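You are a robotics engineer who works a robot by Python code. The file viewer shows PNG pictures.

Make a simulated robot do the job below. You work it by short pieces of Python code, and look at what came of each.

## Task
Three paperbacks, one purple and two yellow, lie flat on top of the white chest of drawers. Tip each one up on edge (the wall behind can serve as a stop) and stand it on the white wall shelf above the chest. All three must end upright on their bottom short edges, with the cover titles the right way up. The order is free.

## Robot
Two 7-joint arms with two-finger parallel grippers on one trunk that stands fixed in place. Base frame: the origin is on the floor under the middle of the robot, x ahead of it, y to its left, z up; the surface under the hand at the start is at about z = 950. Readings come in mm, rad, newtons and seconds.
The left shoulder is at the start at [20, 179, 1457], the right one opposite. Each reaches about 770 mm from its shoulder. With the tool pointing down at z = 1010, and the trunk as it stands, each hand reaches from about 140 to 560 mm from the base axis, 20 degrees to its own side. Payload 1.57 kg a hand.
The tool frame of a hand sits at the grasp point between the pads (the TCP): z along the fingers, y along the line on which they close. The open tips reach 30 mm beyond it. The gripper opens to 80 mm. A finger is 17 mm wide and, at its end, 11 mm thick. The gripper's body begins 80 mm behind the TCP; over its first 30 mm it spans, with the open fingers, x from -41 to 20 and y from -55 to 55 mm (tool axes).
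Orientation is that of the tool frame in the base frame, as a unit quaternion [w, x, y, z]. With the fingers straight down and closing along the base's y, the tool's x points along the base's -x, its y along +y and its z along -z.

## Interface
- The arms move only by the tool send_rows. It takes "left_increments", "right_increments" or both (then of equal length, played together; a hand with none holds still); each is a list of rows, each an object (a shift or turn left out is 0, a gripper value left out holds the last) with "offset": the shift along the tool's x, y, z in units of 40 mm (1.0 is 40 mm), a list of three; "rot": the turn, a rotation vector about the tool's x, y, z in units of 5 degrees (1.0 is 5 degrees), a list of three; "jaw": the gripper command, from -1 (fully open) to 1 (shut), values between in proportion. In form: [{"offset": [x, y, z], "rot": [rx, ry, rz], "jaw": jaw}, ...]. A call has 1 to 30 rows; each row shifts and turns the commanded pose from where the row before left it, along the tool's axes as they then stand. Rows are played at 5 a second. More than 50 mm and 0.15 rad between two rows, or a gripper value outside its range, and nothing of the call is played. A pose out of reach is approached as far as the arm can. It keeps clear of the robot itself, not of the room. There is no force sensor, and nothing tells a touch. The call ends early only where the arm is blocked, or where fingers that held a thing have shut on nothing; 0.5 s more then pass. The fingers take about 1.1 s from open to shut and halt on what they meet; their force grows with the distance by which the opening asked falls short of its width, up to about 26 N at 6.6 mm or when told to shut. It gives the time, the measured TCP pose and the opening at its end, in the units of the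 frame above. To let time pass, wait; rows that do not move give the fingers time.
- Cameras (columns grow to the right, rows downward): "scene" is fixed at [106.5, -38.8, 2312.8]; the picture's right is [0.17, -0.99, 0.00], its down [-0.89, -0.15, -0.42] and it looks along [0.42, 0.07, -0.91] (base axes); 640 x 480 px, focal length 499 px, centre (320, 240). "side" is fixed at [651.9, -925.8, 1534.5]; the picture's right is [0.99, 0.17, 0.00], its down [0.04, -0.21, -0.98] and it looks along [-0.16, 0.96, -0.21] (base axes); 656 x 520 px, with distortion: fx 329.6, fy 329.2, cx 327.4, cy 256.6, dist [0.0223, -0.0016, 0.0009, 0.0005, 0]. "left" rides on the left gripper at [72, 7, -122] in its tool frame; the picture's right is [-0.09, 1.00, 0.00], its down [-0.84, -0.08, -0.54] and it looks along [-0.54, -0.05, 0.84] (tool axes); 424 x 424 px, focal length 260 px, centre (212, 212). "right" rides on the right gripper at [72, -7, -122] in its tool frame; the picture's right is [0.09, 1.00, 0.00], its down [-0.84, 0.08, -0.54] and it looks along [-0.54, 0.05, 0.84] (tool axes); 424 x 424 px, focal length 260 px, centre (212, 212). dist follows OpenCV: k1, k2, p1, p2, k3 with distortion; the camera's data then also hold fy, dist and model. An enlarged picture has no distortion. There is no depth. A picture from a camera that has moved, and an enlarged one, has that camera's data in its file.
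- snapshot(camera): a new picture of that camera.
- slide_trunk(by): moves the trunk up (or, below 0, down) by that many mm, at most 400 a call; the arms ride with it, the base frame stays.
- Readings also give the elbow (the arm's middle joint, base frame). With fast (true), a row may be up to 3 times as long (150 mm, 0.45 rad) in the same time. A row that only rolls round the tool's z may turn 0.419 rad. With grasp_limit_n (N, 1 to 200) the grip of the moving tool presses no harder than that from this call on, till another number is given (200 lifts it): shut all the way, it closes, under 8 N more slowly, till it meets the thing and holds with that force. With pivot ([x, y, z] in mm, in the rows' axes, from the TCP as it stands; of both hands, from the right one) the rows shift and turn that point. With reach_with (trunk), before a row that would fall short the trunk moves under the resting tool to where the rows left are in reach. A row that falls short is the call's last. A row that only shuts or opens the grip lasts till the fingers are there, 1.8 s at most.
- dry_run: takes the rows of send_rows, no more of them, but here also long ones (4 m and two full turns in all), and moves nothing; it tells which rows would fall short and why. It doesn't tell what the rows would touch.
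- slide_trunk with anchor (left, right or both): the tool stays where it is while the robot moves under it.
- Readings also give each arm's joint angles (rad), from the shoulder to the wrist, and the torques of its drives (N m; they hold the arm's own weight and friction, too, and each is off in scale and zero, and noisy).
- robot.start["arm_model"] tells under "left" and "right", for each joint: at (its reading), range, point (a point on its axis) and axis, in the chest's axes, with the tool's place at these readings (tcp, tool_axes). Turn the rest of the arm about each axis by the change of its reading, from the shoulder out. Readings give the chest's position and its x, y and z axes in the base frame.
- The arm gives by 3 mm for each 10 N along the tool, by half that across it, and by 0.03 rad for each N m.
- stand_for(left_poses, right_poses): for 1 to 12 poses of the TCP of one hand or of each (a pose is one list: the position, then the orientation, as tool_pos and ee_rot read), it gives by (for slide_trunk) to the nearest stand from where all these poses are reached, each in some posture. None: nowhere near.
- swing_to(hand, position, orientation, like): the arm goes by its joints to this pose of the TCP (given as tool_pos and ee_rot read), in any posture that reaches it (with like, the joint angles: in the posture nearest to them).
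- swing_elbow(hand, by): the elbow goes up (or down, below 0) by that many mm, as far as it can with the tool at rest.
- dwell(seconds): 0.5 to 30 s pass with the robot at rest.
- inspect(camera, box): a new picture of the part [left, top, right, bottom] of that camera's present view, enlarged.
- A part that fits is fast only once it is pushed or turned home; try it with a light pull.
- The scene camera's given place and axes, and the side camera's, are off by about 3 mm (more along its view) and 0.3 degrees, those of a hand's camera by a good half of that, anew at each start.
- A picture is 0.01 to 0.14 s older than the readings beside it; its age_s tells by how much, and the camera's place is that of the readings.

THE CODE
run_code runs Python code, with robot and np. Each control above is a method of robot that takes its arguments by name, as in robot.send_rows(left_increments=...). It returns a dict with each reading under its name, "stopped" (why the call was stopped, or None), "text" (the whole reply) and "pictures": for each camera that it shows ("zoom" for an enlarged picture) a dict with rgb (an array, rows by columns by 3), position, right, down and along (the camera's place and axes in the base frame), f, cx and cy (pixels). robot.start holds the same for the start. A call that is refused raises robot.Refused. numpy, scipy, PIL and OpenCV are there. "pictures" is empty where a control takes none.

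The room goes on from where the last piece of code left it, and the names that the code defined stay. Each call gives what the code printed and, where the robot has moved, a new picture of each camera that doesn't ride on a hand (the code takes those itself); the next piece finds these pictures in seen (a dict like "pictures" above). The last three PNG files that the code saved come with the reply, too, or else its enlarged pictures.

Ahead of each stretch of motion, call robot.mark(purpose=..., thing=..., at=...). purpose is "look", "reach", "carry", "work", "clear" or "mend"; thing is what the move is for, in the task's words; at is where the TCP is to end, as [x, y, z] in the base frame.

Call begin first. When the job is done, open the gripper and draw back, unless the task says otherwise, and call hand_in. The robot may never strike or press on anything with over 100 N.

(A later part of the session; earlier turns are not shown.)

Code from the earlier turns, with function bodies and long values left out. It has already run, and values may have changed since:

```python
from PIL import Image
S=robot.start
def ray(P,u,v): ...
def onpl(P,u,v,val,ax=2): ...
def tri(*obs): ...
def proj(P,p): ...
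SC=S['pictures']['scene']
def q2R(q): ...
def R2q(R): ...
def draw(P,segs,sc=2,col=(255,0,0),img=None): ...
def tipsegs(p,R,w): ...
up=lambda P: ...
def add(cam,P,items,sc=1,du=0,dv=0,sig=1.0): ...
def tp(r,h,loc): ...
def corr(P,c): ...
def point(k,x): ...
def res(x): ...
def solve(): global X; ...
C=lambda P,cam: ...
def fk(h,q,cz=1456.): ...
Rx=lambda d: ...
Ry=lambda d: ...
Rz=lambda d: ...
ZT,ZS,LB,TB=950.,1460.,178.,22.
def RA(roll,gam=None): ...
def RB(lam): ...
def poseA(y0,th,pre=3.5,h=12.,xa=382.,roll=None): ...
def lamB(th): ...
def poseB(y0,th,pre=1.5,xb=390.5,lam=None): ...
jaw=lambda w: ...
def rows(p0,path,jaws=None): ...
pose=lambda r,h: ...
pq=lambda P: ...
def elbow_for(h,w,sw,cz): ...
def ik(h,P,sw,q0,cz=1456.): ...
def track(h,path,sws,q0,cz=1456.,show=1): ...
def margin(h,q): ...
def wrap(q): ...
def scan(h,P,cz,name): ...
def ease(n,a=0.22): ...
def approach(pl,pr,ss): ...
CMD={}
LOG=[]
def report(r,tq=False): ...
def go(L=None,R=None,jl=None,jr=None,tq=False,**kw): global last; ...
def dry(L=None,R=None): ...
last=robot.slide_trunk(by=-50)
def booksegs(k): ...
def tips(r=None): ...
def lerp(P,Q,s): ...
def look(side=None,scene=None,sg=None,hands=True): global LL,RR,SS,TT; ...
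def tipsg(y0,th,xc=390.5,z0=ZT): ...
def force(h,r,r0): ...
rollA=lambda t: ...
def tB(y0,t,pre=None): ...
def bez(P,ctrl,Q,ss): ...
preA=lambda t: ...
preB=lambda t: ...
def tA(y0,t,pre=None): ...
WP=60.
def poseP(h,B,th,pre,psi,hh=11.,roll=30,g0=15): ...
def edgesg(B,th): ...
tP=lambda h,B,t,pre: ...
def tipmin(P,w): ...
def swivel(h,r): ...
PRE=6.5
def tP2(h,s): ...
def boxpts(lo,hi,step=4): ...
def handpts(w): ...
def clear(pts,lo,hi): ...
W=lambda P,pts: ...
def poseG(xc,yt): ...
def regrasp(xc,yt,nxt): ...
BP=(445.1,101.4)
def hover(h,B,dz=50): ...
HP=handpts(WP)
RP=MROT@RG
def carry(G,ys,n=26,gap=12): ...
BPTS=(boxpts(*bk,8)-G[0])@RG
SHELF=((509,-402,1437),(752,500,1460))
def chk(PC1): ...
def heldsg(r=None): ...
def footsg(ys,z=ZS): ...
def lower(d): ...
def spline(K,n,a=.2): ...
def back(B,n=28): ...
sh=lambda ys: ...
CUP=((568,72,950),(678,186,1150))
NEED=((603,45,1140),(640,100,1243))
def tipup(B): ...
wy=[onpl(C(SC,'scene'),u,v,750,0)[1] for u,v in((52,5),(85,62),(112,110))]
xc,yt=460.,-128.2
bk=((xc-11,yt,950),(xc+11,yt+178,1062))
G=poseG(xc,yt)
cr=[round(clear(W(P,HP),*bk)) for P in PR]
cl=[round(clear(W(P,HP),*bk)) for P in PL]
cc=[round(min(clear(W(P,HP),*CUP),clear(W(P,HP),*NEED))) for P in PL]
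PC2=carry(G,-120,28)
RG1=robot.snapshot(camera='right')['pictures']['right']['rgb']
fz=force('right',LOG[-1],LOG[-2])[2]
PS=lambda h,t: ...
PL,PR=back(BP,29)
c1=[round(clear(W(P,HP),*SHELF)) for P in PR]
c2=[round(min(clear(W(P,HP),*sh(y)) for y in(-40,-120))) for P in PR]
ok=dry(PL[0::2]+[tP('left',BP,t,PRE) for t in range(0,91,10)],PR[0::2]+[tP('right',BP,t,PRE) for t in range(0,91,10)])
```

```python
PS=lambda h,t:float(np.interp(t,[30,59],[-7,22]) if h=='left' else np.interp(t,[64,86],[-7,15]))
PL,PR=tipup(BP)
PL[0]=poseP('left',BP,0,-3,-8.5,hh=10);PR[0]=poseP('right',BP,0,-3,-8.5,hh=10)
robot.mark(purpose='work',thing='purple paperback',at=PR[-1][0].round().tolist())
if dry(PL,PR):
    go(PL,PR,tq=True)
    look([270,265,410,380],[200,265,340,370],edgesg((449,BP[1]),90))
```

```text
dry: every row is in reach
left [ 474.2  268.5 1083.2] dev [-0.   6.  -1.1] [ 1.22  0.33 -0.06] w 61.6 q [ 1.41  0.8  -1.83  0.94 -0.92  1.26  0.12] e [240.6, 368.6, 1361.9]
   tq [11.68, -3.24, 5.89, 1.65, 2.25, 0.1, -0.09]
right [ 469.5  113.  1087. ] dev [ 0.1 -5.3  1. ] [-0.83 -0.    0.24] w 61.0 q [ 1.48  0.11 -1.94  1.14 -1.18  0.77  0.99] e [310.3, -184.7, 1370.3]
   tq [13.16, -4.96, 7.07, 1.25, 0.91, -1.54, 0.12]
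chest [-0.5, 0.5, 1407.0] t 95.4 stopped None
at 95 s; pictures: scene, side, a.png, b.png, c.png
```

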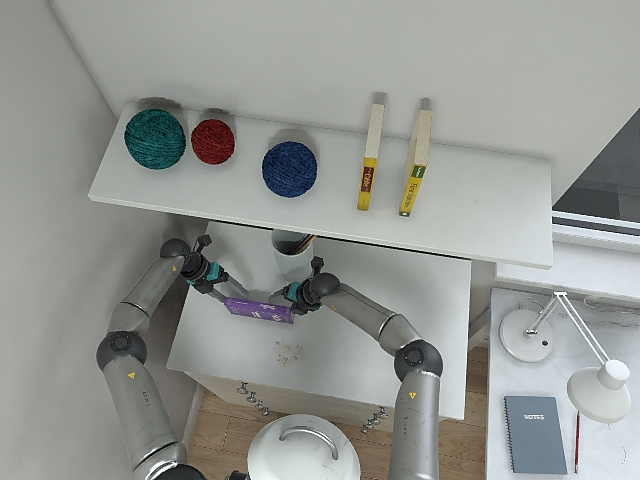

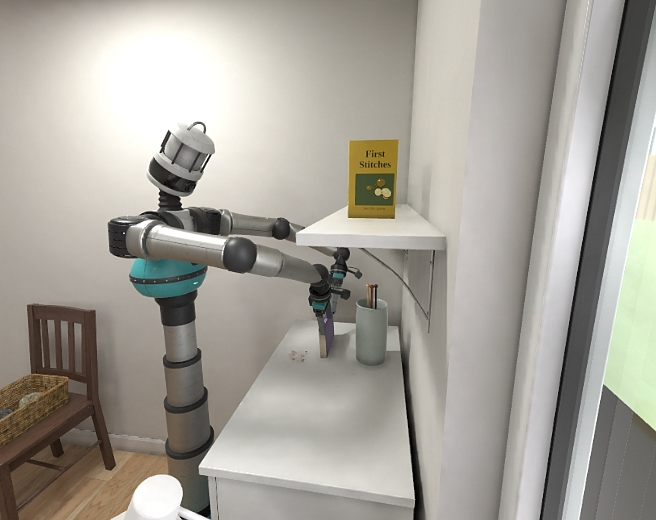

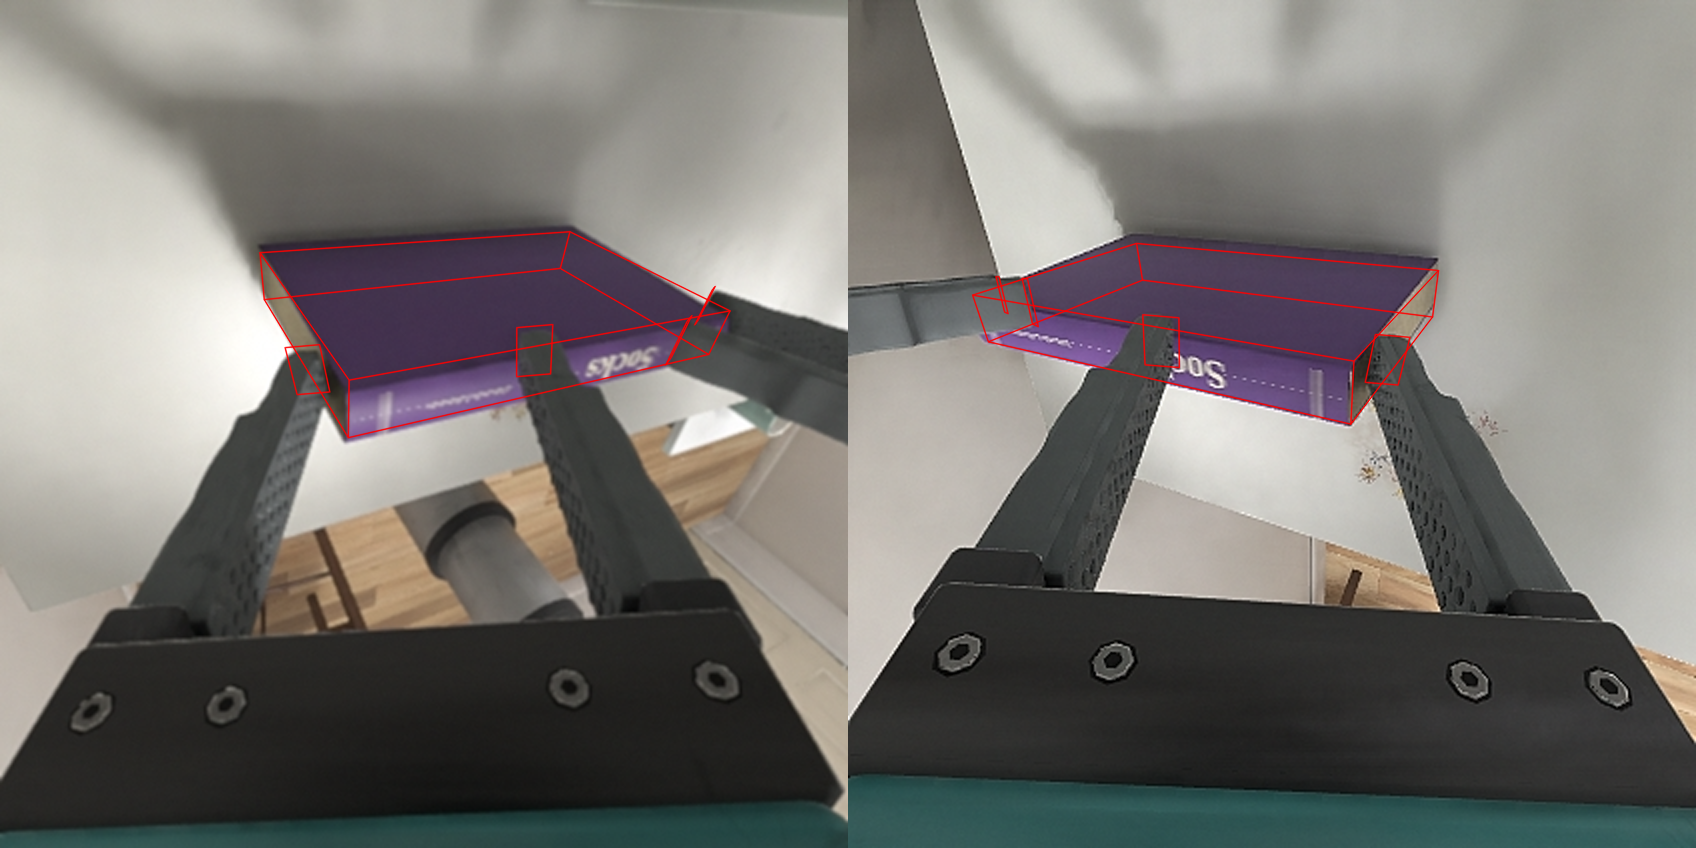

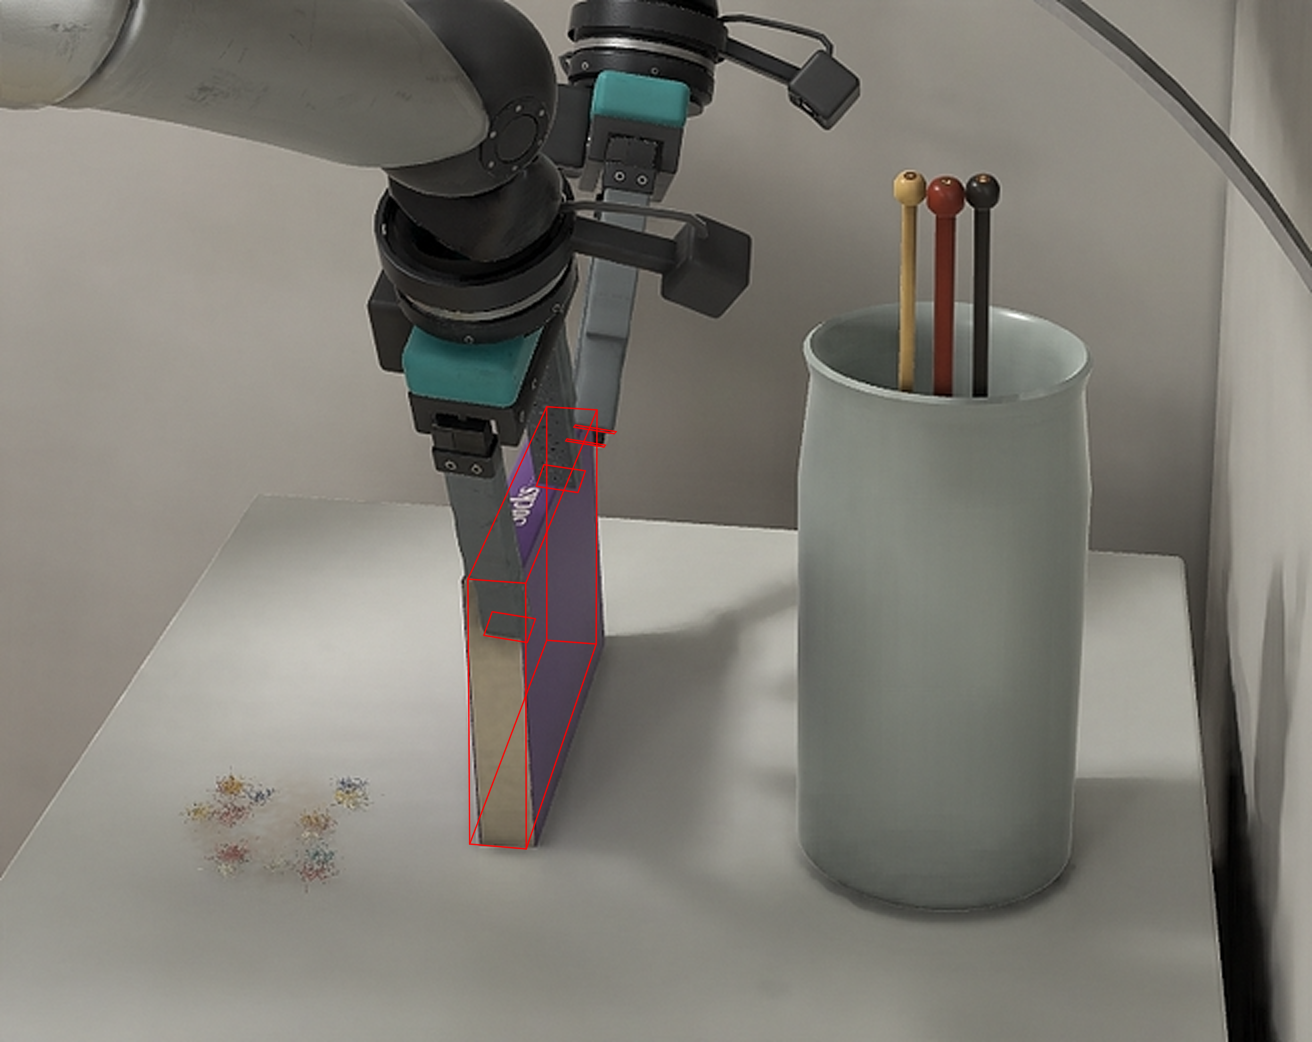

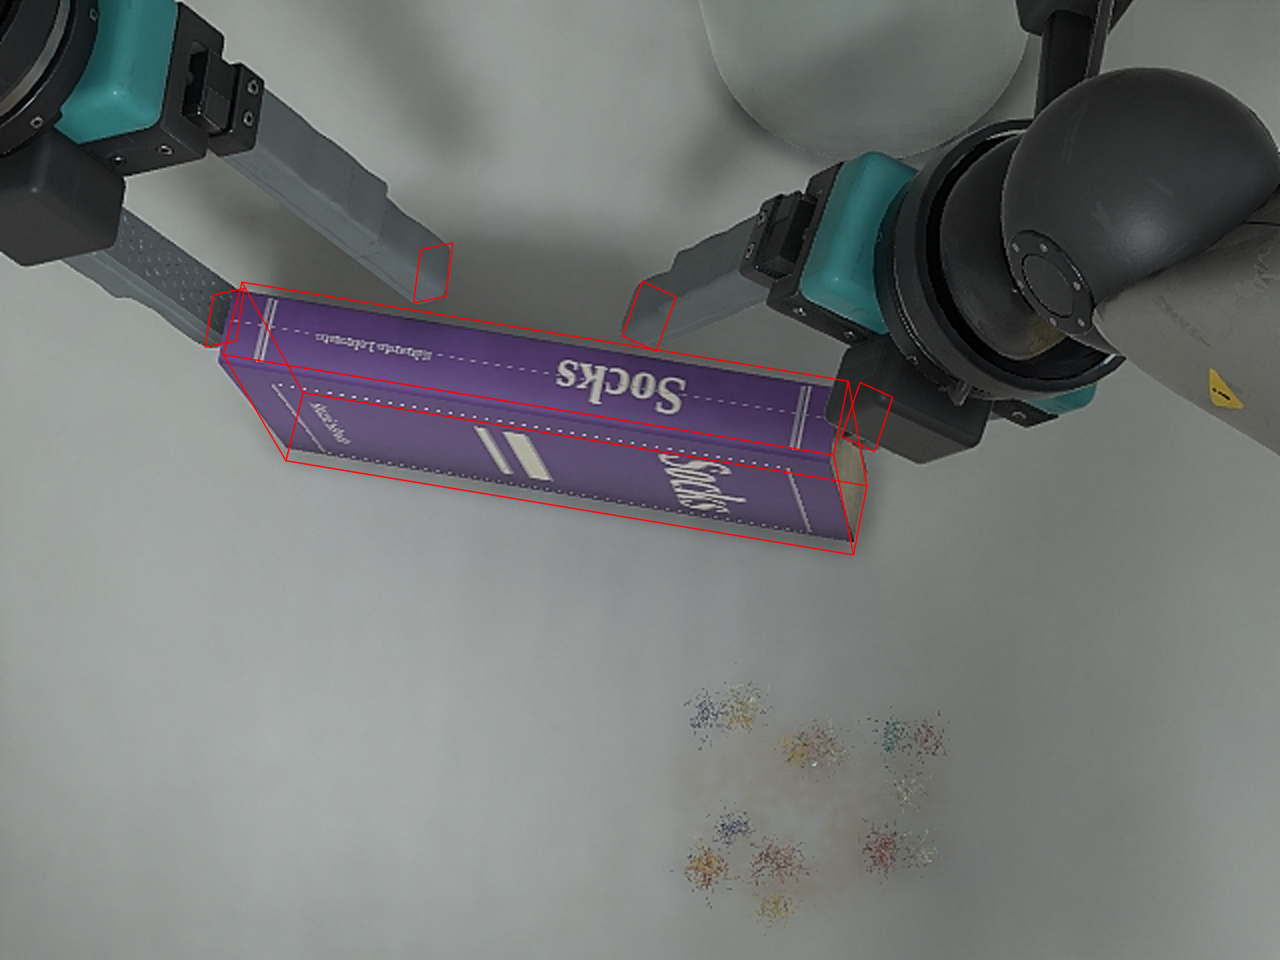

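```python
xc,yt=464.,101.6
rest=(np.array([335,320,1150.]),poseP('left',BP,0,0,0)[1])
PL,PR=regrasp(xc,yt,rest)
for i,dx in enumerate((2,3,3,3,2,1)):
    PL[i]=(PL[i][0]+[dx,0,0],PL[i][1]);PR[i]=(PR[i][0]+[dx,0,0],PR[i][1])
bk=((xc-11,yt,950),(xc+11,yt+178,1062));G=poseG(xc,yt)
cr=[round(clear(W(P,HP),*bk)) for P in PR];cl=[round(clear(W(P,HP),*bk)) for P in PL];cc=[round(min(clear(W(P,HP),*CUP),clear(W(P,HP),*NEED))) for P in PR]
print(cr,cl,cc,max(np.linalg.norm(x['rot']) for x in rows(CMD['right'],PR))*5)
def carry3(G,ys,n=30):
    E=(np.array([598,ys,ZS+135]),RP);p=G[0];f=lambda a:p[1]+(ys-p[1])*a
    pts=spline([p,p+[-4,-4,60],[425,f(.17),1220],[392,f(.47),1400],[392,f(.78),1560],[440,f(.96),1632],[530,ys,1630],E[0]],n)
    rr=np.interp(np.arange(1,n+1),np.arange(3,24),np.r_[0,ease(20,.15)])
    return [(q,lerp(G,E,r)[1]) for q,r in zip(pts,rr)]
PC3=carry3(G,-200);chk(PC3);AP=np.vstack([HP,BPTS])
print('to books',min(clear(W(P,AP),*sh(y)) for P in PC3 for y in(-40,-120)),'cup',min(clear(W(P,AP),*b) for P in PC3 for b in(CUP,NEED)))
ok=dry(PL[1::2]+[PL[-1]]*15,PR[1::2]+PC3[1::2])
if ok and min(cr[3:]+cl[3:])>=7 and min(cc)>10:
    robot.mark(purpose='reach',thing='purple paperback',at=G[0].round().tolist())
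    go(PL,PR,jl=[None]*12+[-1.]*10,tq=True)
    look(None,[200,265,340,370],edgesg((xc-11,yt),90))
```

```text
[0, 1, 6, 10, 10, 10, 10, 10, 10, 10, 10, 12, 14, 16, 18, 19, 19, 19, 19, 19, 19, 19] [0, 0, 5, 11, 16, 22, 28, 33, 38, 43, 49, 54, 62, 71, 81, 92, 101, 109, 116, 121, 124, 125] [33, 32, 32, 32, 34, 35, 39, 47, 57, 63, 59, 55, 51, 48, 48, 49, 49, 49, 49, 49, 49, 49] 7.475398678515357
book-shelf [376, 370, 356, 333, 301, 265, 231, 199, 170, 144, 124, 108, 87, 59, 34, 34, 45, 51, 51, 43, 30, 41, 54, 55, 46, 34, 23, 15, 12, 12]
hand-shelf [169, 163, 149, 125, 92, 63, 57, 61, 73, 67, 65, 70, 86, 87, 80, 81, 86, 98, 114, 129, 143, 154, 158, 155, 147, 135, 123, 116, 113, 113]
low [951, 957, 971, 993, 1018, 1043, 1067, 1091] D [536, 535, 530, 520, 505, 486, 465, 444, 425, 409, 395, 383, 373, 364, 358, 352, 349, 349, 353, 361, 374, 396, 421, 445, 465, 480, 488, 492, 493, 493]
max step 39.75584408886972 7.058823529411776
to books 22.5146196340948 cup 48.85016406991565
dry: every row is in reach
left [ 335.4  320.8 1149.4] dev [ 0.4  0.8 -0.6] [ 0.08  0.1  -0.11] w 79.9 q [ 1.47  1.64 -1.76  1.93 -1.17  0.92  0.14] e [26.6, 472.8, 1399.6]
   tq [4.1, 1.53, 5.28, 0.43, 0.34, -0.28, -0.16]
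right [ 462.7  158.2 1032.2] dev [-1.3  1.6  1.2] [-0.08 -0.12  0.14] w 60.0 q [ 1.37 -0.1  -2.07  0.83 -0.92  0.7   2.2 ] e [300.3, -124.3, 1332.5]
   tq [15.2, -0.98, 3.72, -0.57, 0.09, -0.24, 0.03]
chest [-0.3, 0.6, 1407.0] t 100.2 stopped None
at 100 s; pictures: scene, side, a.png, c.png
```

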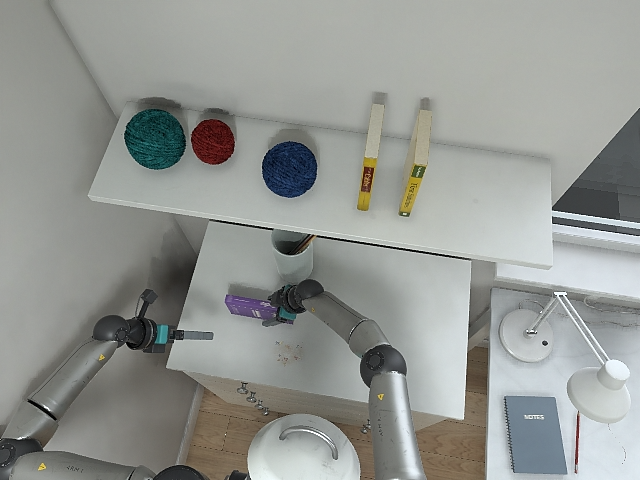

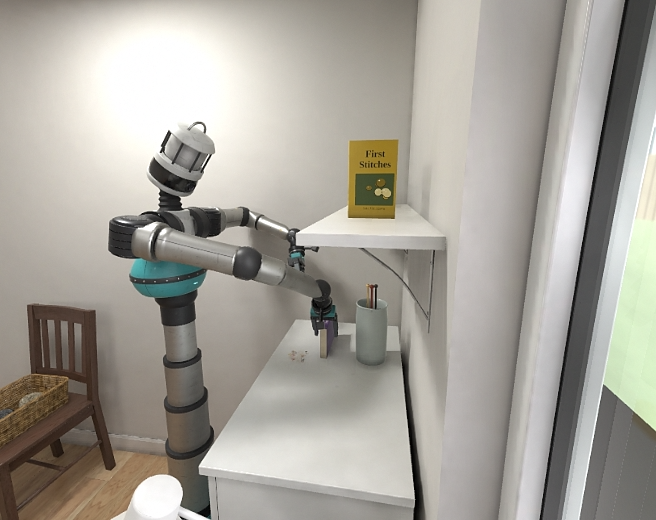

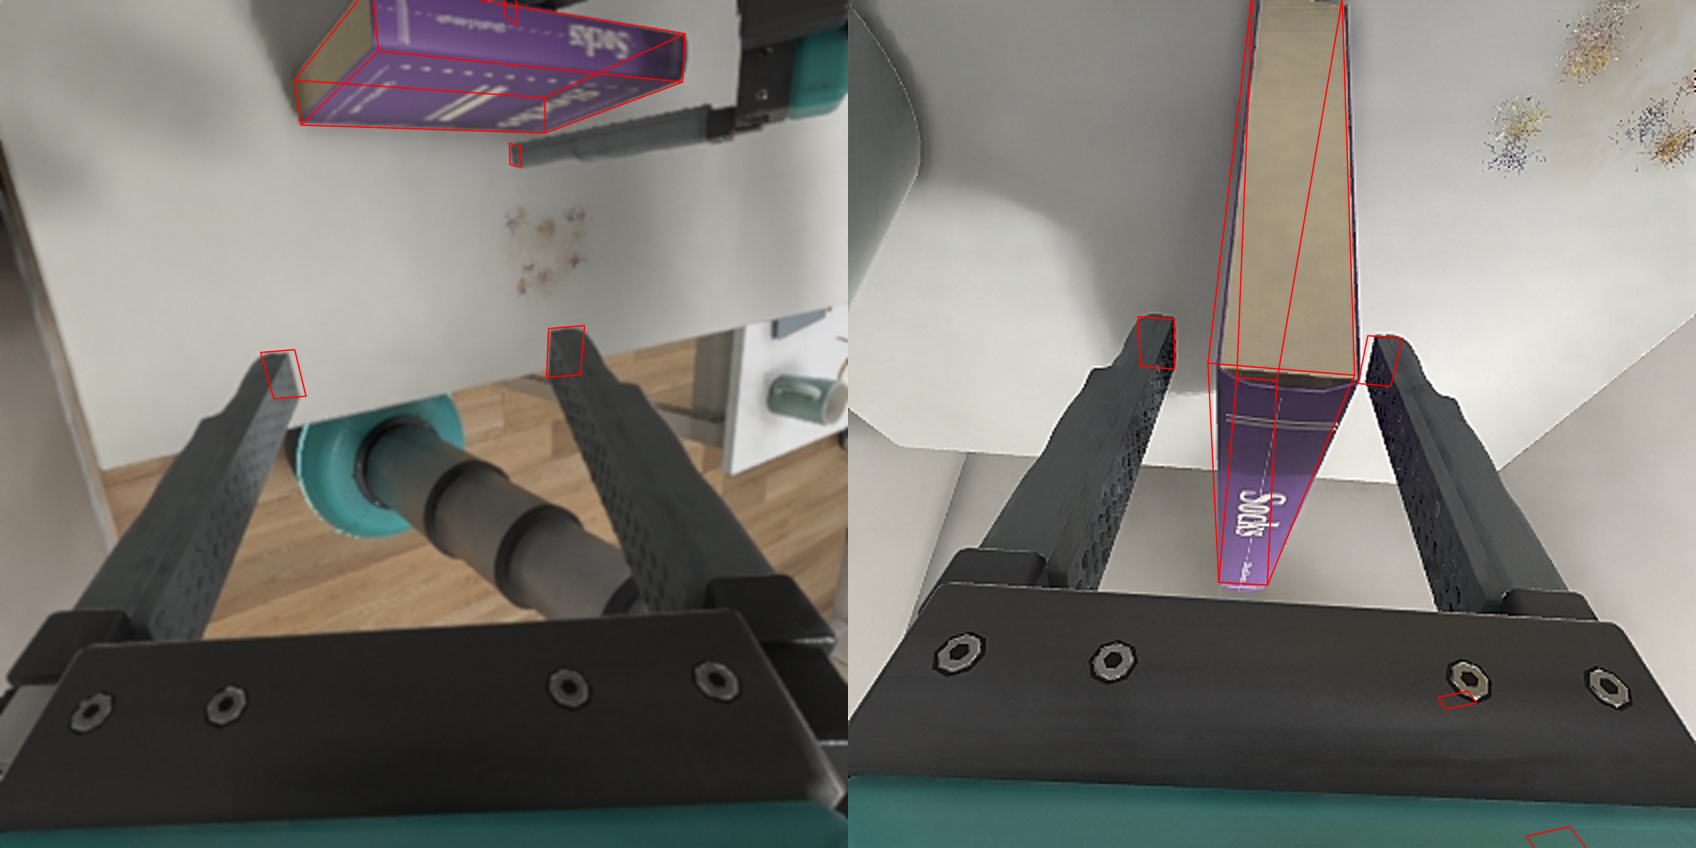

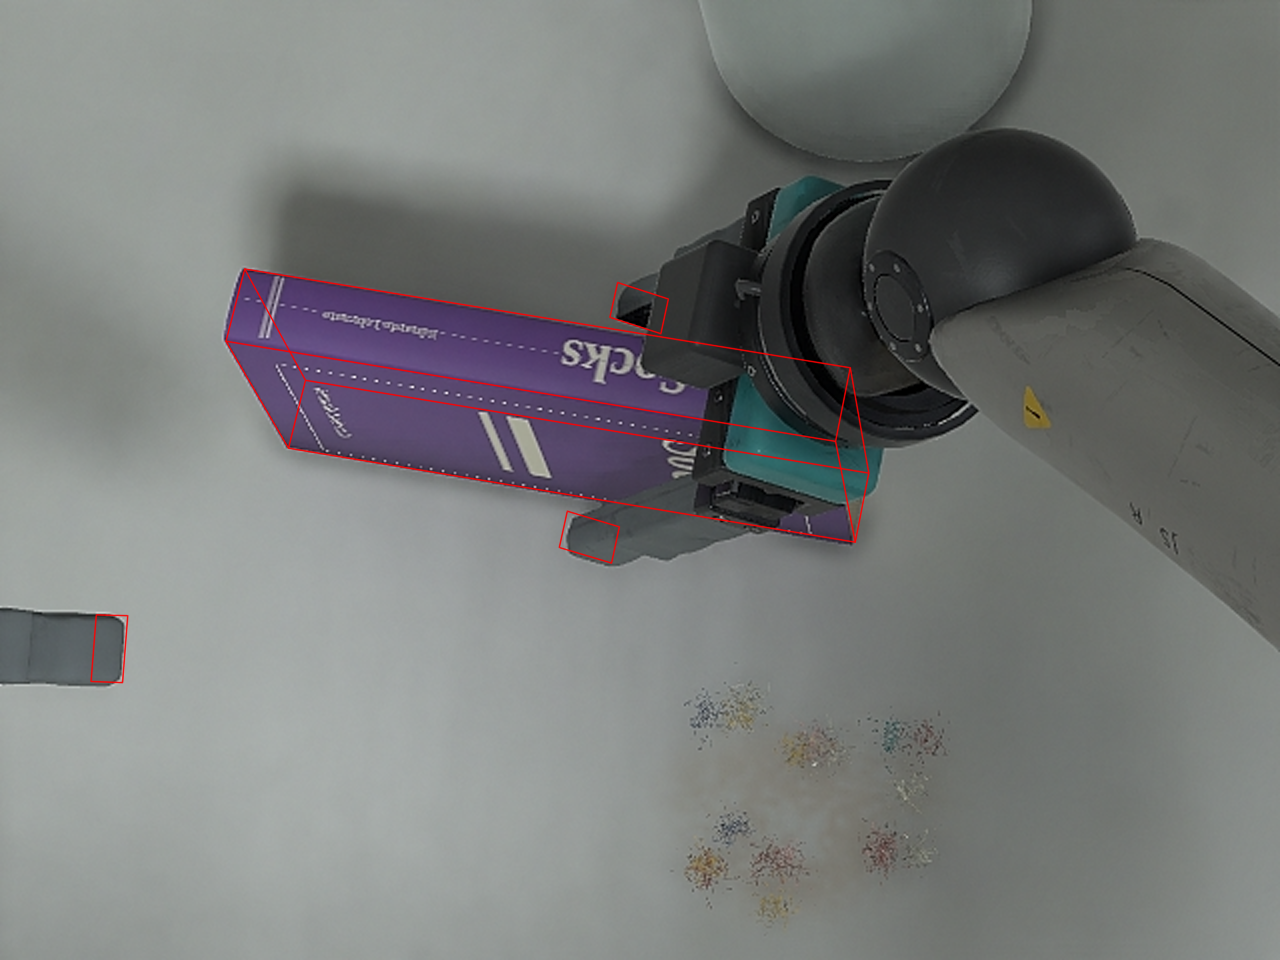

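```python
from scipy.spatial import cKDTree
T=cKDTree(W(CMD['left'],handpts(80)));dl=min(T.query(W(P,AP))[0].min() for P in PC3);print('to left hand',dl)
go(None,[G],jr=1.0)
RG2=robot.snapshot(camera='right')['pictures']['right']['rgb']
if dl>40 and 16<last['right_width']<24 and dry(None,PC3):
    robot.mark(purpose='carry',thing='purple paperback',at=[598,-200,1580])
    go(None,PC3,tq=True)
look([295,120,445,238],None,heldsg()+footsg(-200))
Image.fromarray(np.hstack([RG2,RR['rgb']])).resize((1696,848),Image.BICUBIC).save('a.png')
```

```text
to left hand 59.51085370791666
left [ 335.4  320.8 1149.3] dev [ 0.4  0.8 -0.7] [ 0.08  0.1  -0.11] w 79.9 q [ 1.47  1.64 -1.76  1.93 -1.17  0.92  0.14] e [26.6, 472.8, 1399.6]
right [ 462.9  158.1 1032.5] dev [-1.1  1.5  1.5] [-0.   -0.2   0.11] w 21.7 q [ 1.37 -0.1  -2.07  0.83 -0.92  0.7   2.2 ] e [299.8, -125.6, 1337.0]
chest [-0.3, 0.6, 1407.0] t 101.2 stopped None
dry: every row is in reach
left [ 335.7  320.6 1149.4] dev [ 0.7  0.6 -0.6] [ 0.08  0.1  -0.11] w 79.9 q [ 1.47  1.64 -1.76  1.93 -1.17  0.93  0.14] e [26.6, 472.8, 1399.6]
   tq [4.64, 1.06, 5.42, 0.35, 0.32, -0.23, -0.13]
right [ 598.1 -198.9 1596.4] dev [0.1 1.1 1.4] [0.2  0.25 0.11] w 21.6 q [ 2.3   0.61 -1.74  1.2  -1.7   1.16  0.64] e [214.4, -323.7, 1571.2]
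   tq [13.79, -2.63, 5.77, -2.22, -0.82, -1.02, 0.0]
chest [-0.1, 0.5, 1406.9] t 107.6 stopped None
at 108 s; pictures: scene, side, b.png, a.png
```

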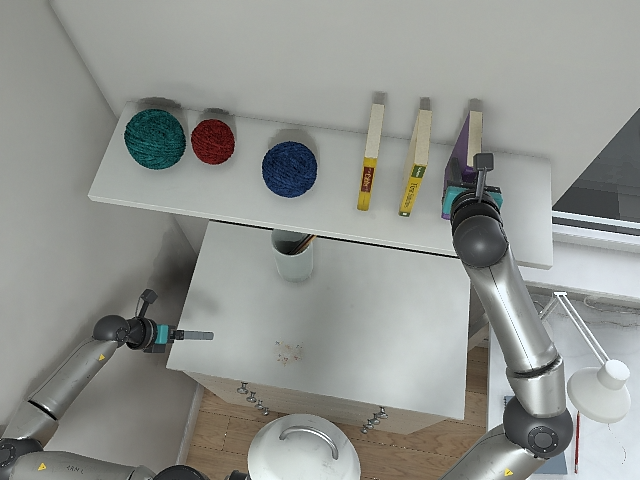

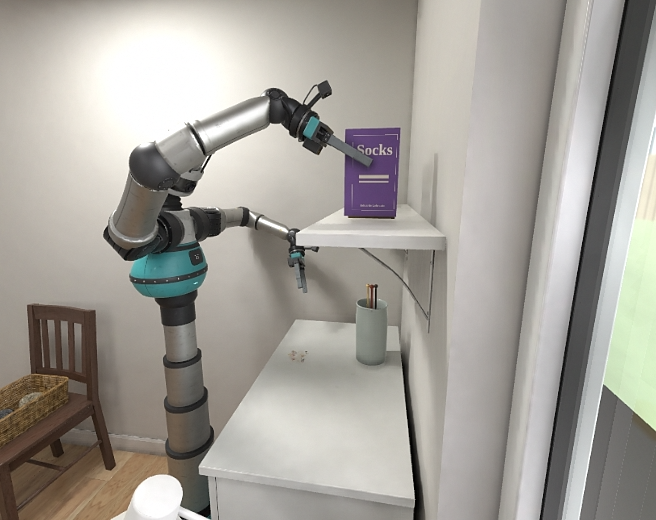

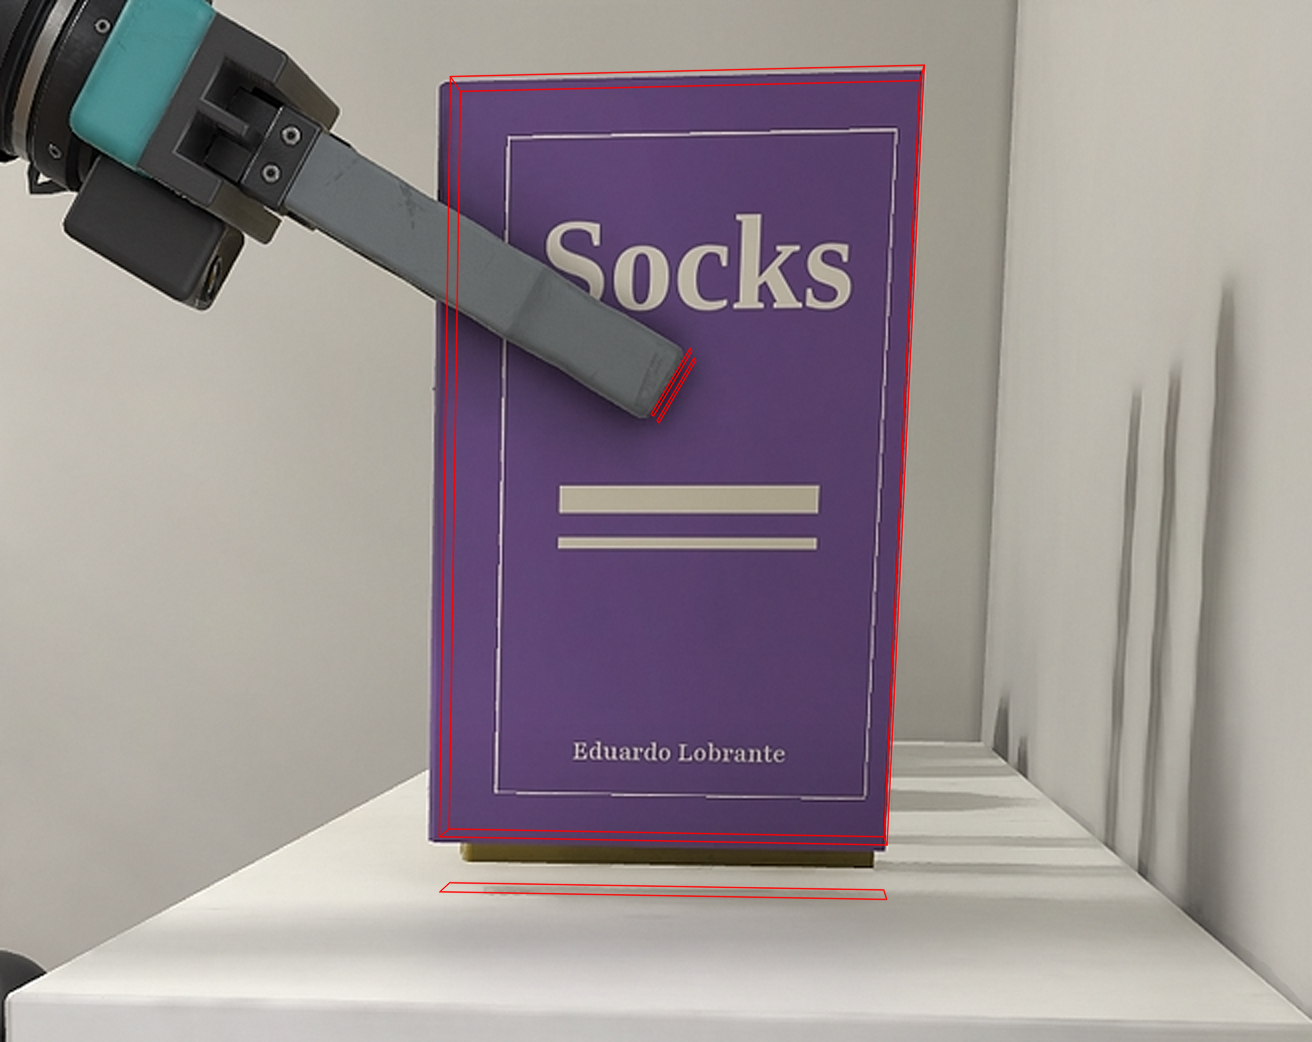

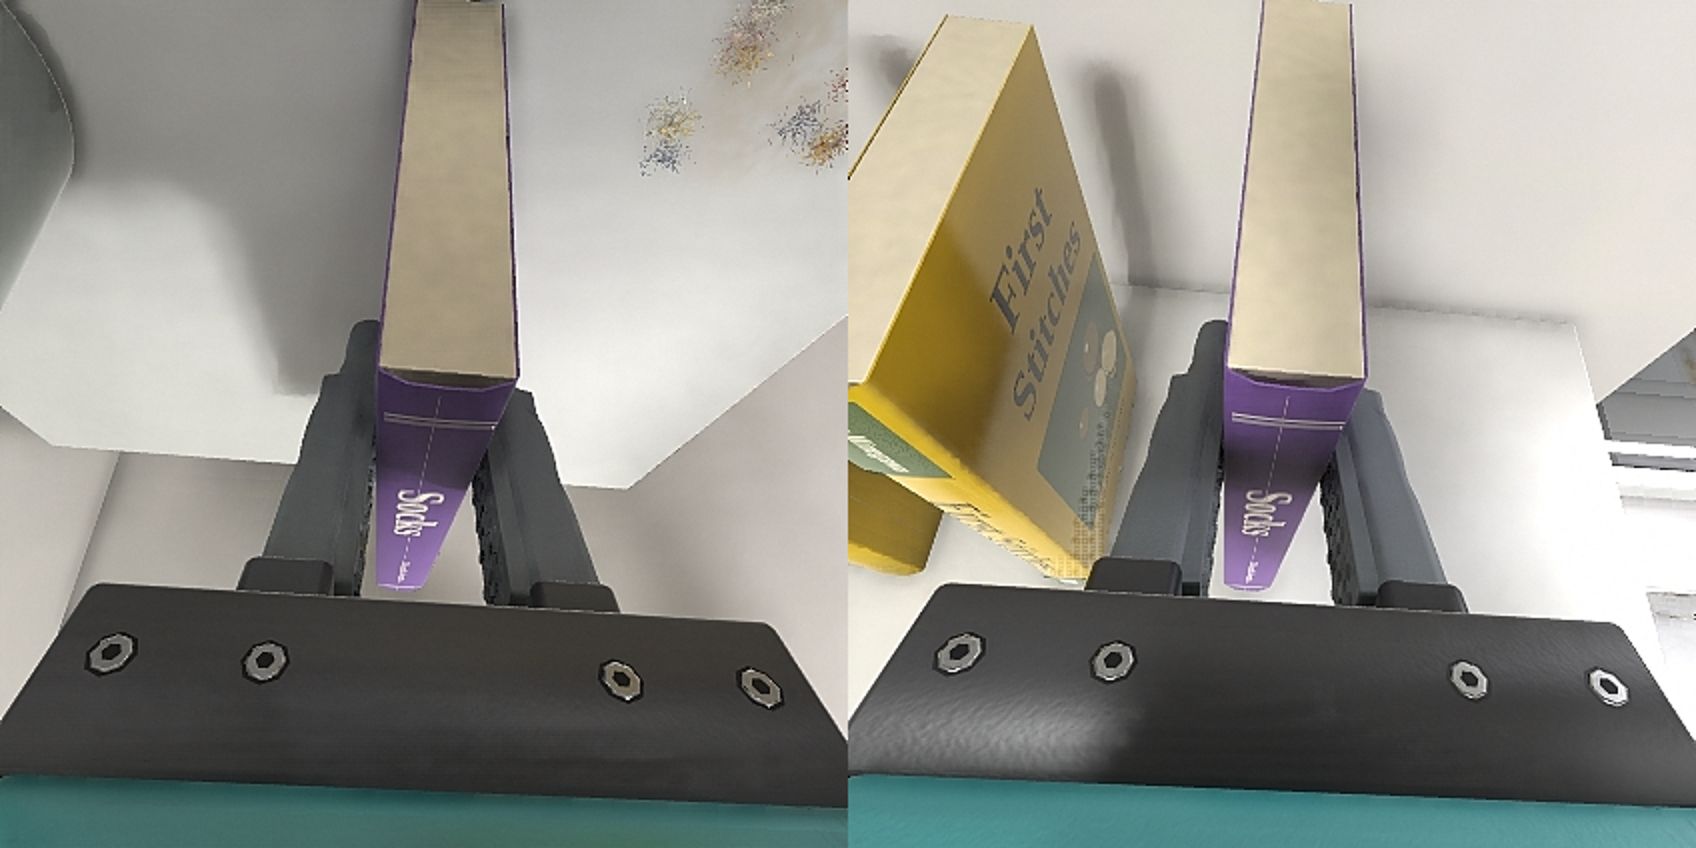

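```python
lower(15.2);fz=force('right',LOG[-1],LOG[-2])[2]
P=CMD['right'];PR=[(P[0]+[0,0,1]+np.array([-165,0,25])*s,P[1]) for s in ease(11,.3)]
if fz<-3 and dry(None,PR):
    robot.mark(purpose='clear',thing='purple paperback',at=PR[-1][0].round().tolist())
    go(None,[(P[0]+[0,0,.5],P[1]),(P[0]+[0,0,1],P[1]),(P[0]+[0,0,1],P[1])],jr=[jaw(24),jaw(36),jaw(WP)])
    if last['right_width']>55: go(None,PR,jr=[None]*6+[-1.]*5)
robot.inspect(camera='scene',box=[320,75,540,245]);robot.inspect(camera='side',box=[270,110,460,260])
Image.fromarray(up(robot.snapshot(camera='right')['pictures']['right'])).save('a.png')
Image.fromarray(up(robot.inspect(camera='scene',box=[320,75,540,245])['pictures']['zoom'])).save('b.png')
Image.fromarray(up(robot.inspect(camera='side',box=[270,110,460,260])['pictures']['zoom'])).save('c.png')
```

```text
left [ 335.2  320.8 1149.5] dev [ 0.2  0.8 -0.5] [ 0.08  0.1  -0.11] w 79.9 q [ 1.47  1.64 -1.76  1.93 -1.17  0.93  0.14] e [26.6, 472.8, 1399.6]
   tq [4.25, 1.17, 5.47, 0.32, 0.3, -0.25, -0.13]
right [ 597.3 -198.8 1583.6] dev [-0.7  1.2  3.8] [-0.06 -0.26  0.1 ] w 21.6 q [ 2.29  0.64 -1.74  1.27 -1.73  1.14  0.69] e [212.6, -333.9, 1567.9]
   tq [10.15, -2.11, 3.31, -0.83, -0.02, 0.02, 0.14]
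chest [-0.6, 0.7, 1407.0] t 108.9 stopped None
push [-0.5 -0.  -6.4]
dry: every row is in reach
left [ 335.5  320.7 1149.5] dev [ 0.5  0.7 -0.5] [ 0.08  0.1  -0.11] w 79.9 q [ 1.47  1.64 -1.76  1.93 -1.17  0.93  0.14] e [26.6, 472.8, 1399.6]
right [ 597.9 -198.5 1581.2] dev [-0.1  1.5  0.4] [-0.21  0.16  0.14] w 59.5 q [ 2.28  0.64 -1.74  1.27 -1.73  1.14  0.68] e [210.8, -329.9, 1565.8]
chest [-0.3, 0.6, 1406.9] t 110.1 stopped None
left [ 335.6  320.8 1149.3] dev [ 0.6  0.8 -0.7] [0.18 0.03 0.04] w 79.9 q [ 1.47  1.64 -1.76  1.93 -1.17  0.92  0.14] e [26.6, 472.8, 1399.6]
right [ 432.  -199.1 1605.2] dev [-1.   0.9 -0.6] [ 0.3  -0.    0.17] w 79.8 q [ 2.58  0.93 -1.69  1.85 -1.63  1.43  0.93] e [127.5, -393.5, 1570.9]
chest [-0.1, 0.6, 1407.2] t 112.7 stopped None
at 113 s; pictures: scene, side, a.png, b.png, c.png
```

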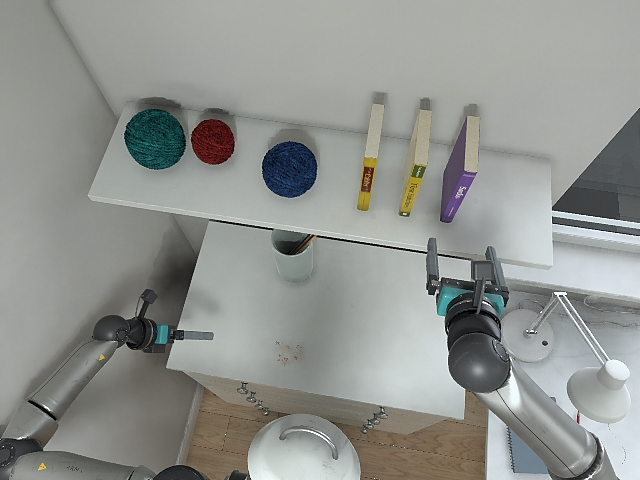

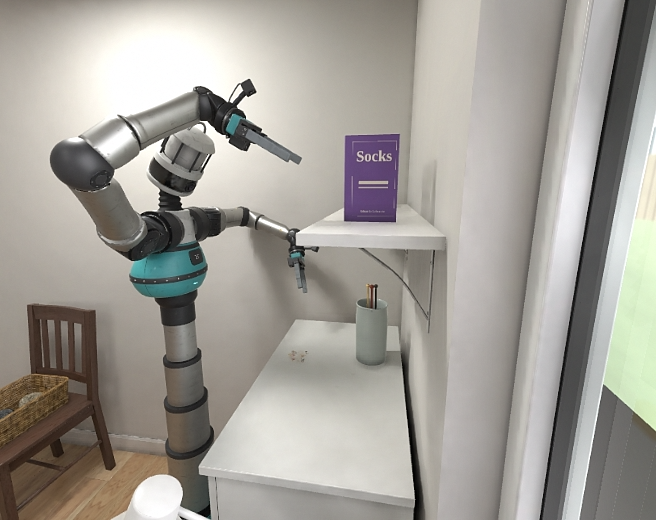

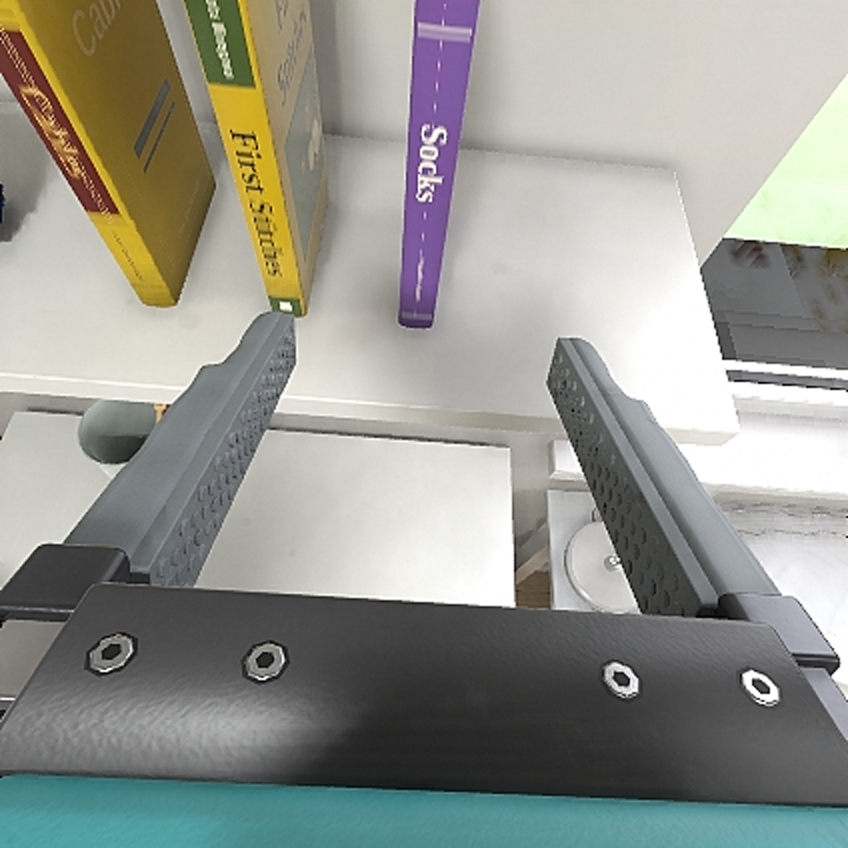

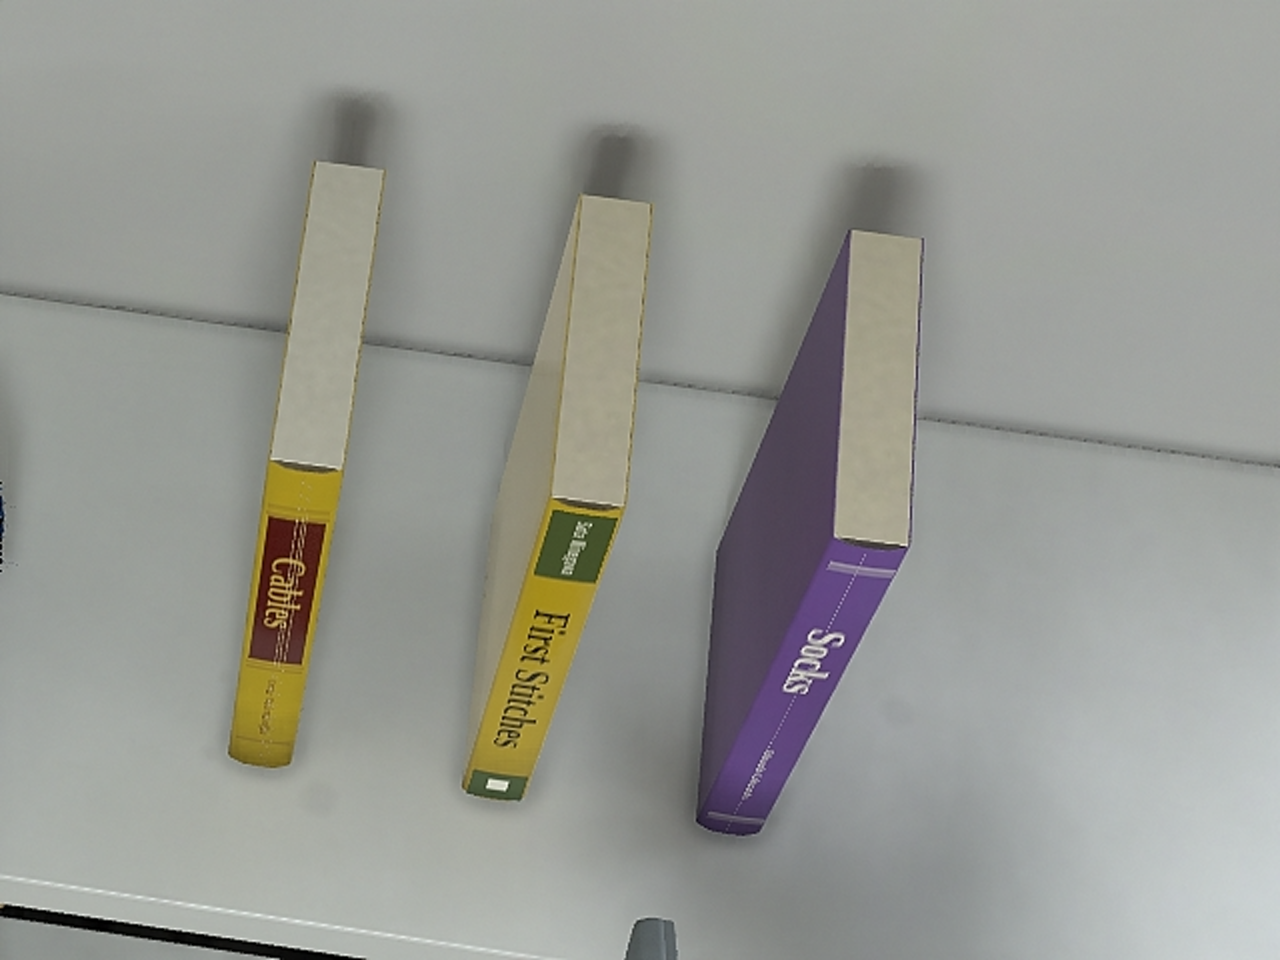

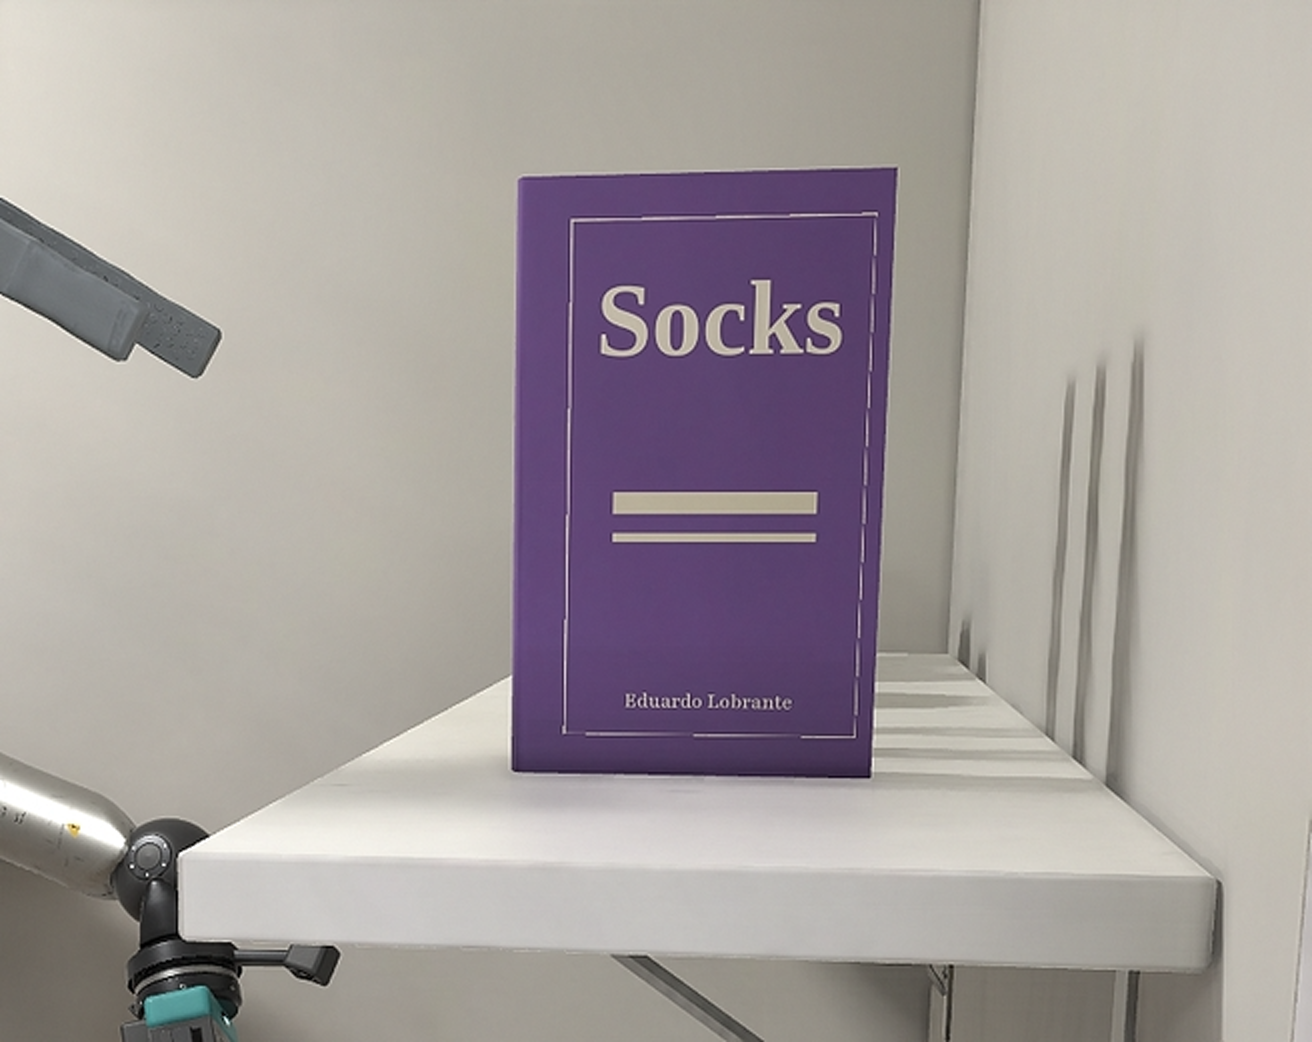

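Request:
hand_in()

```text
Handed in.
```

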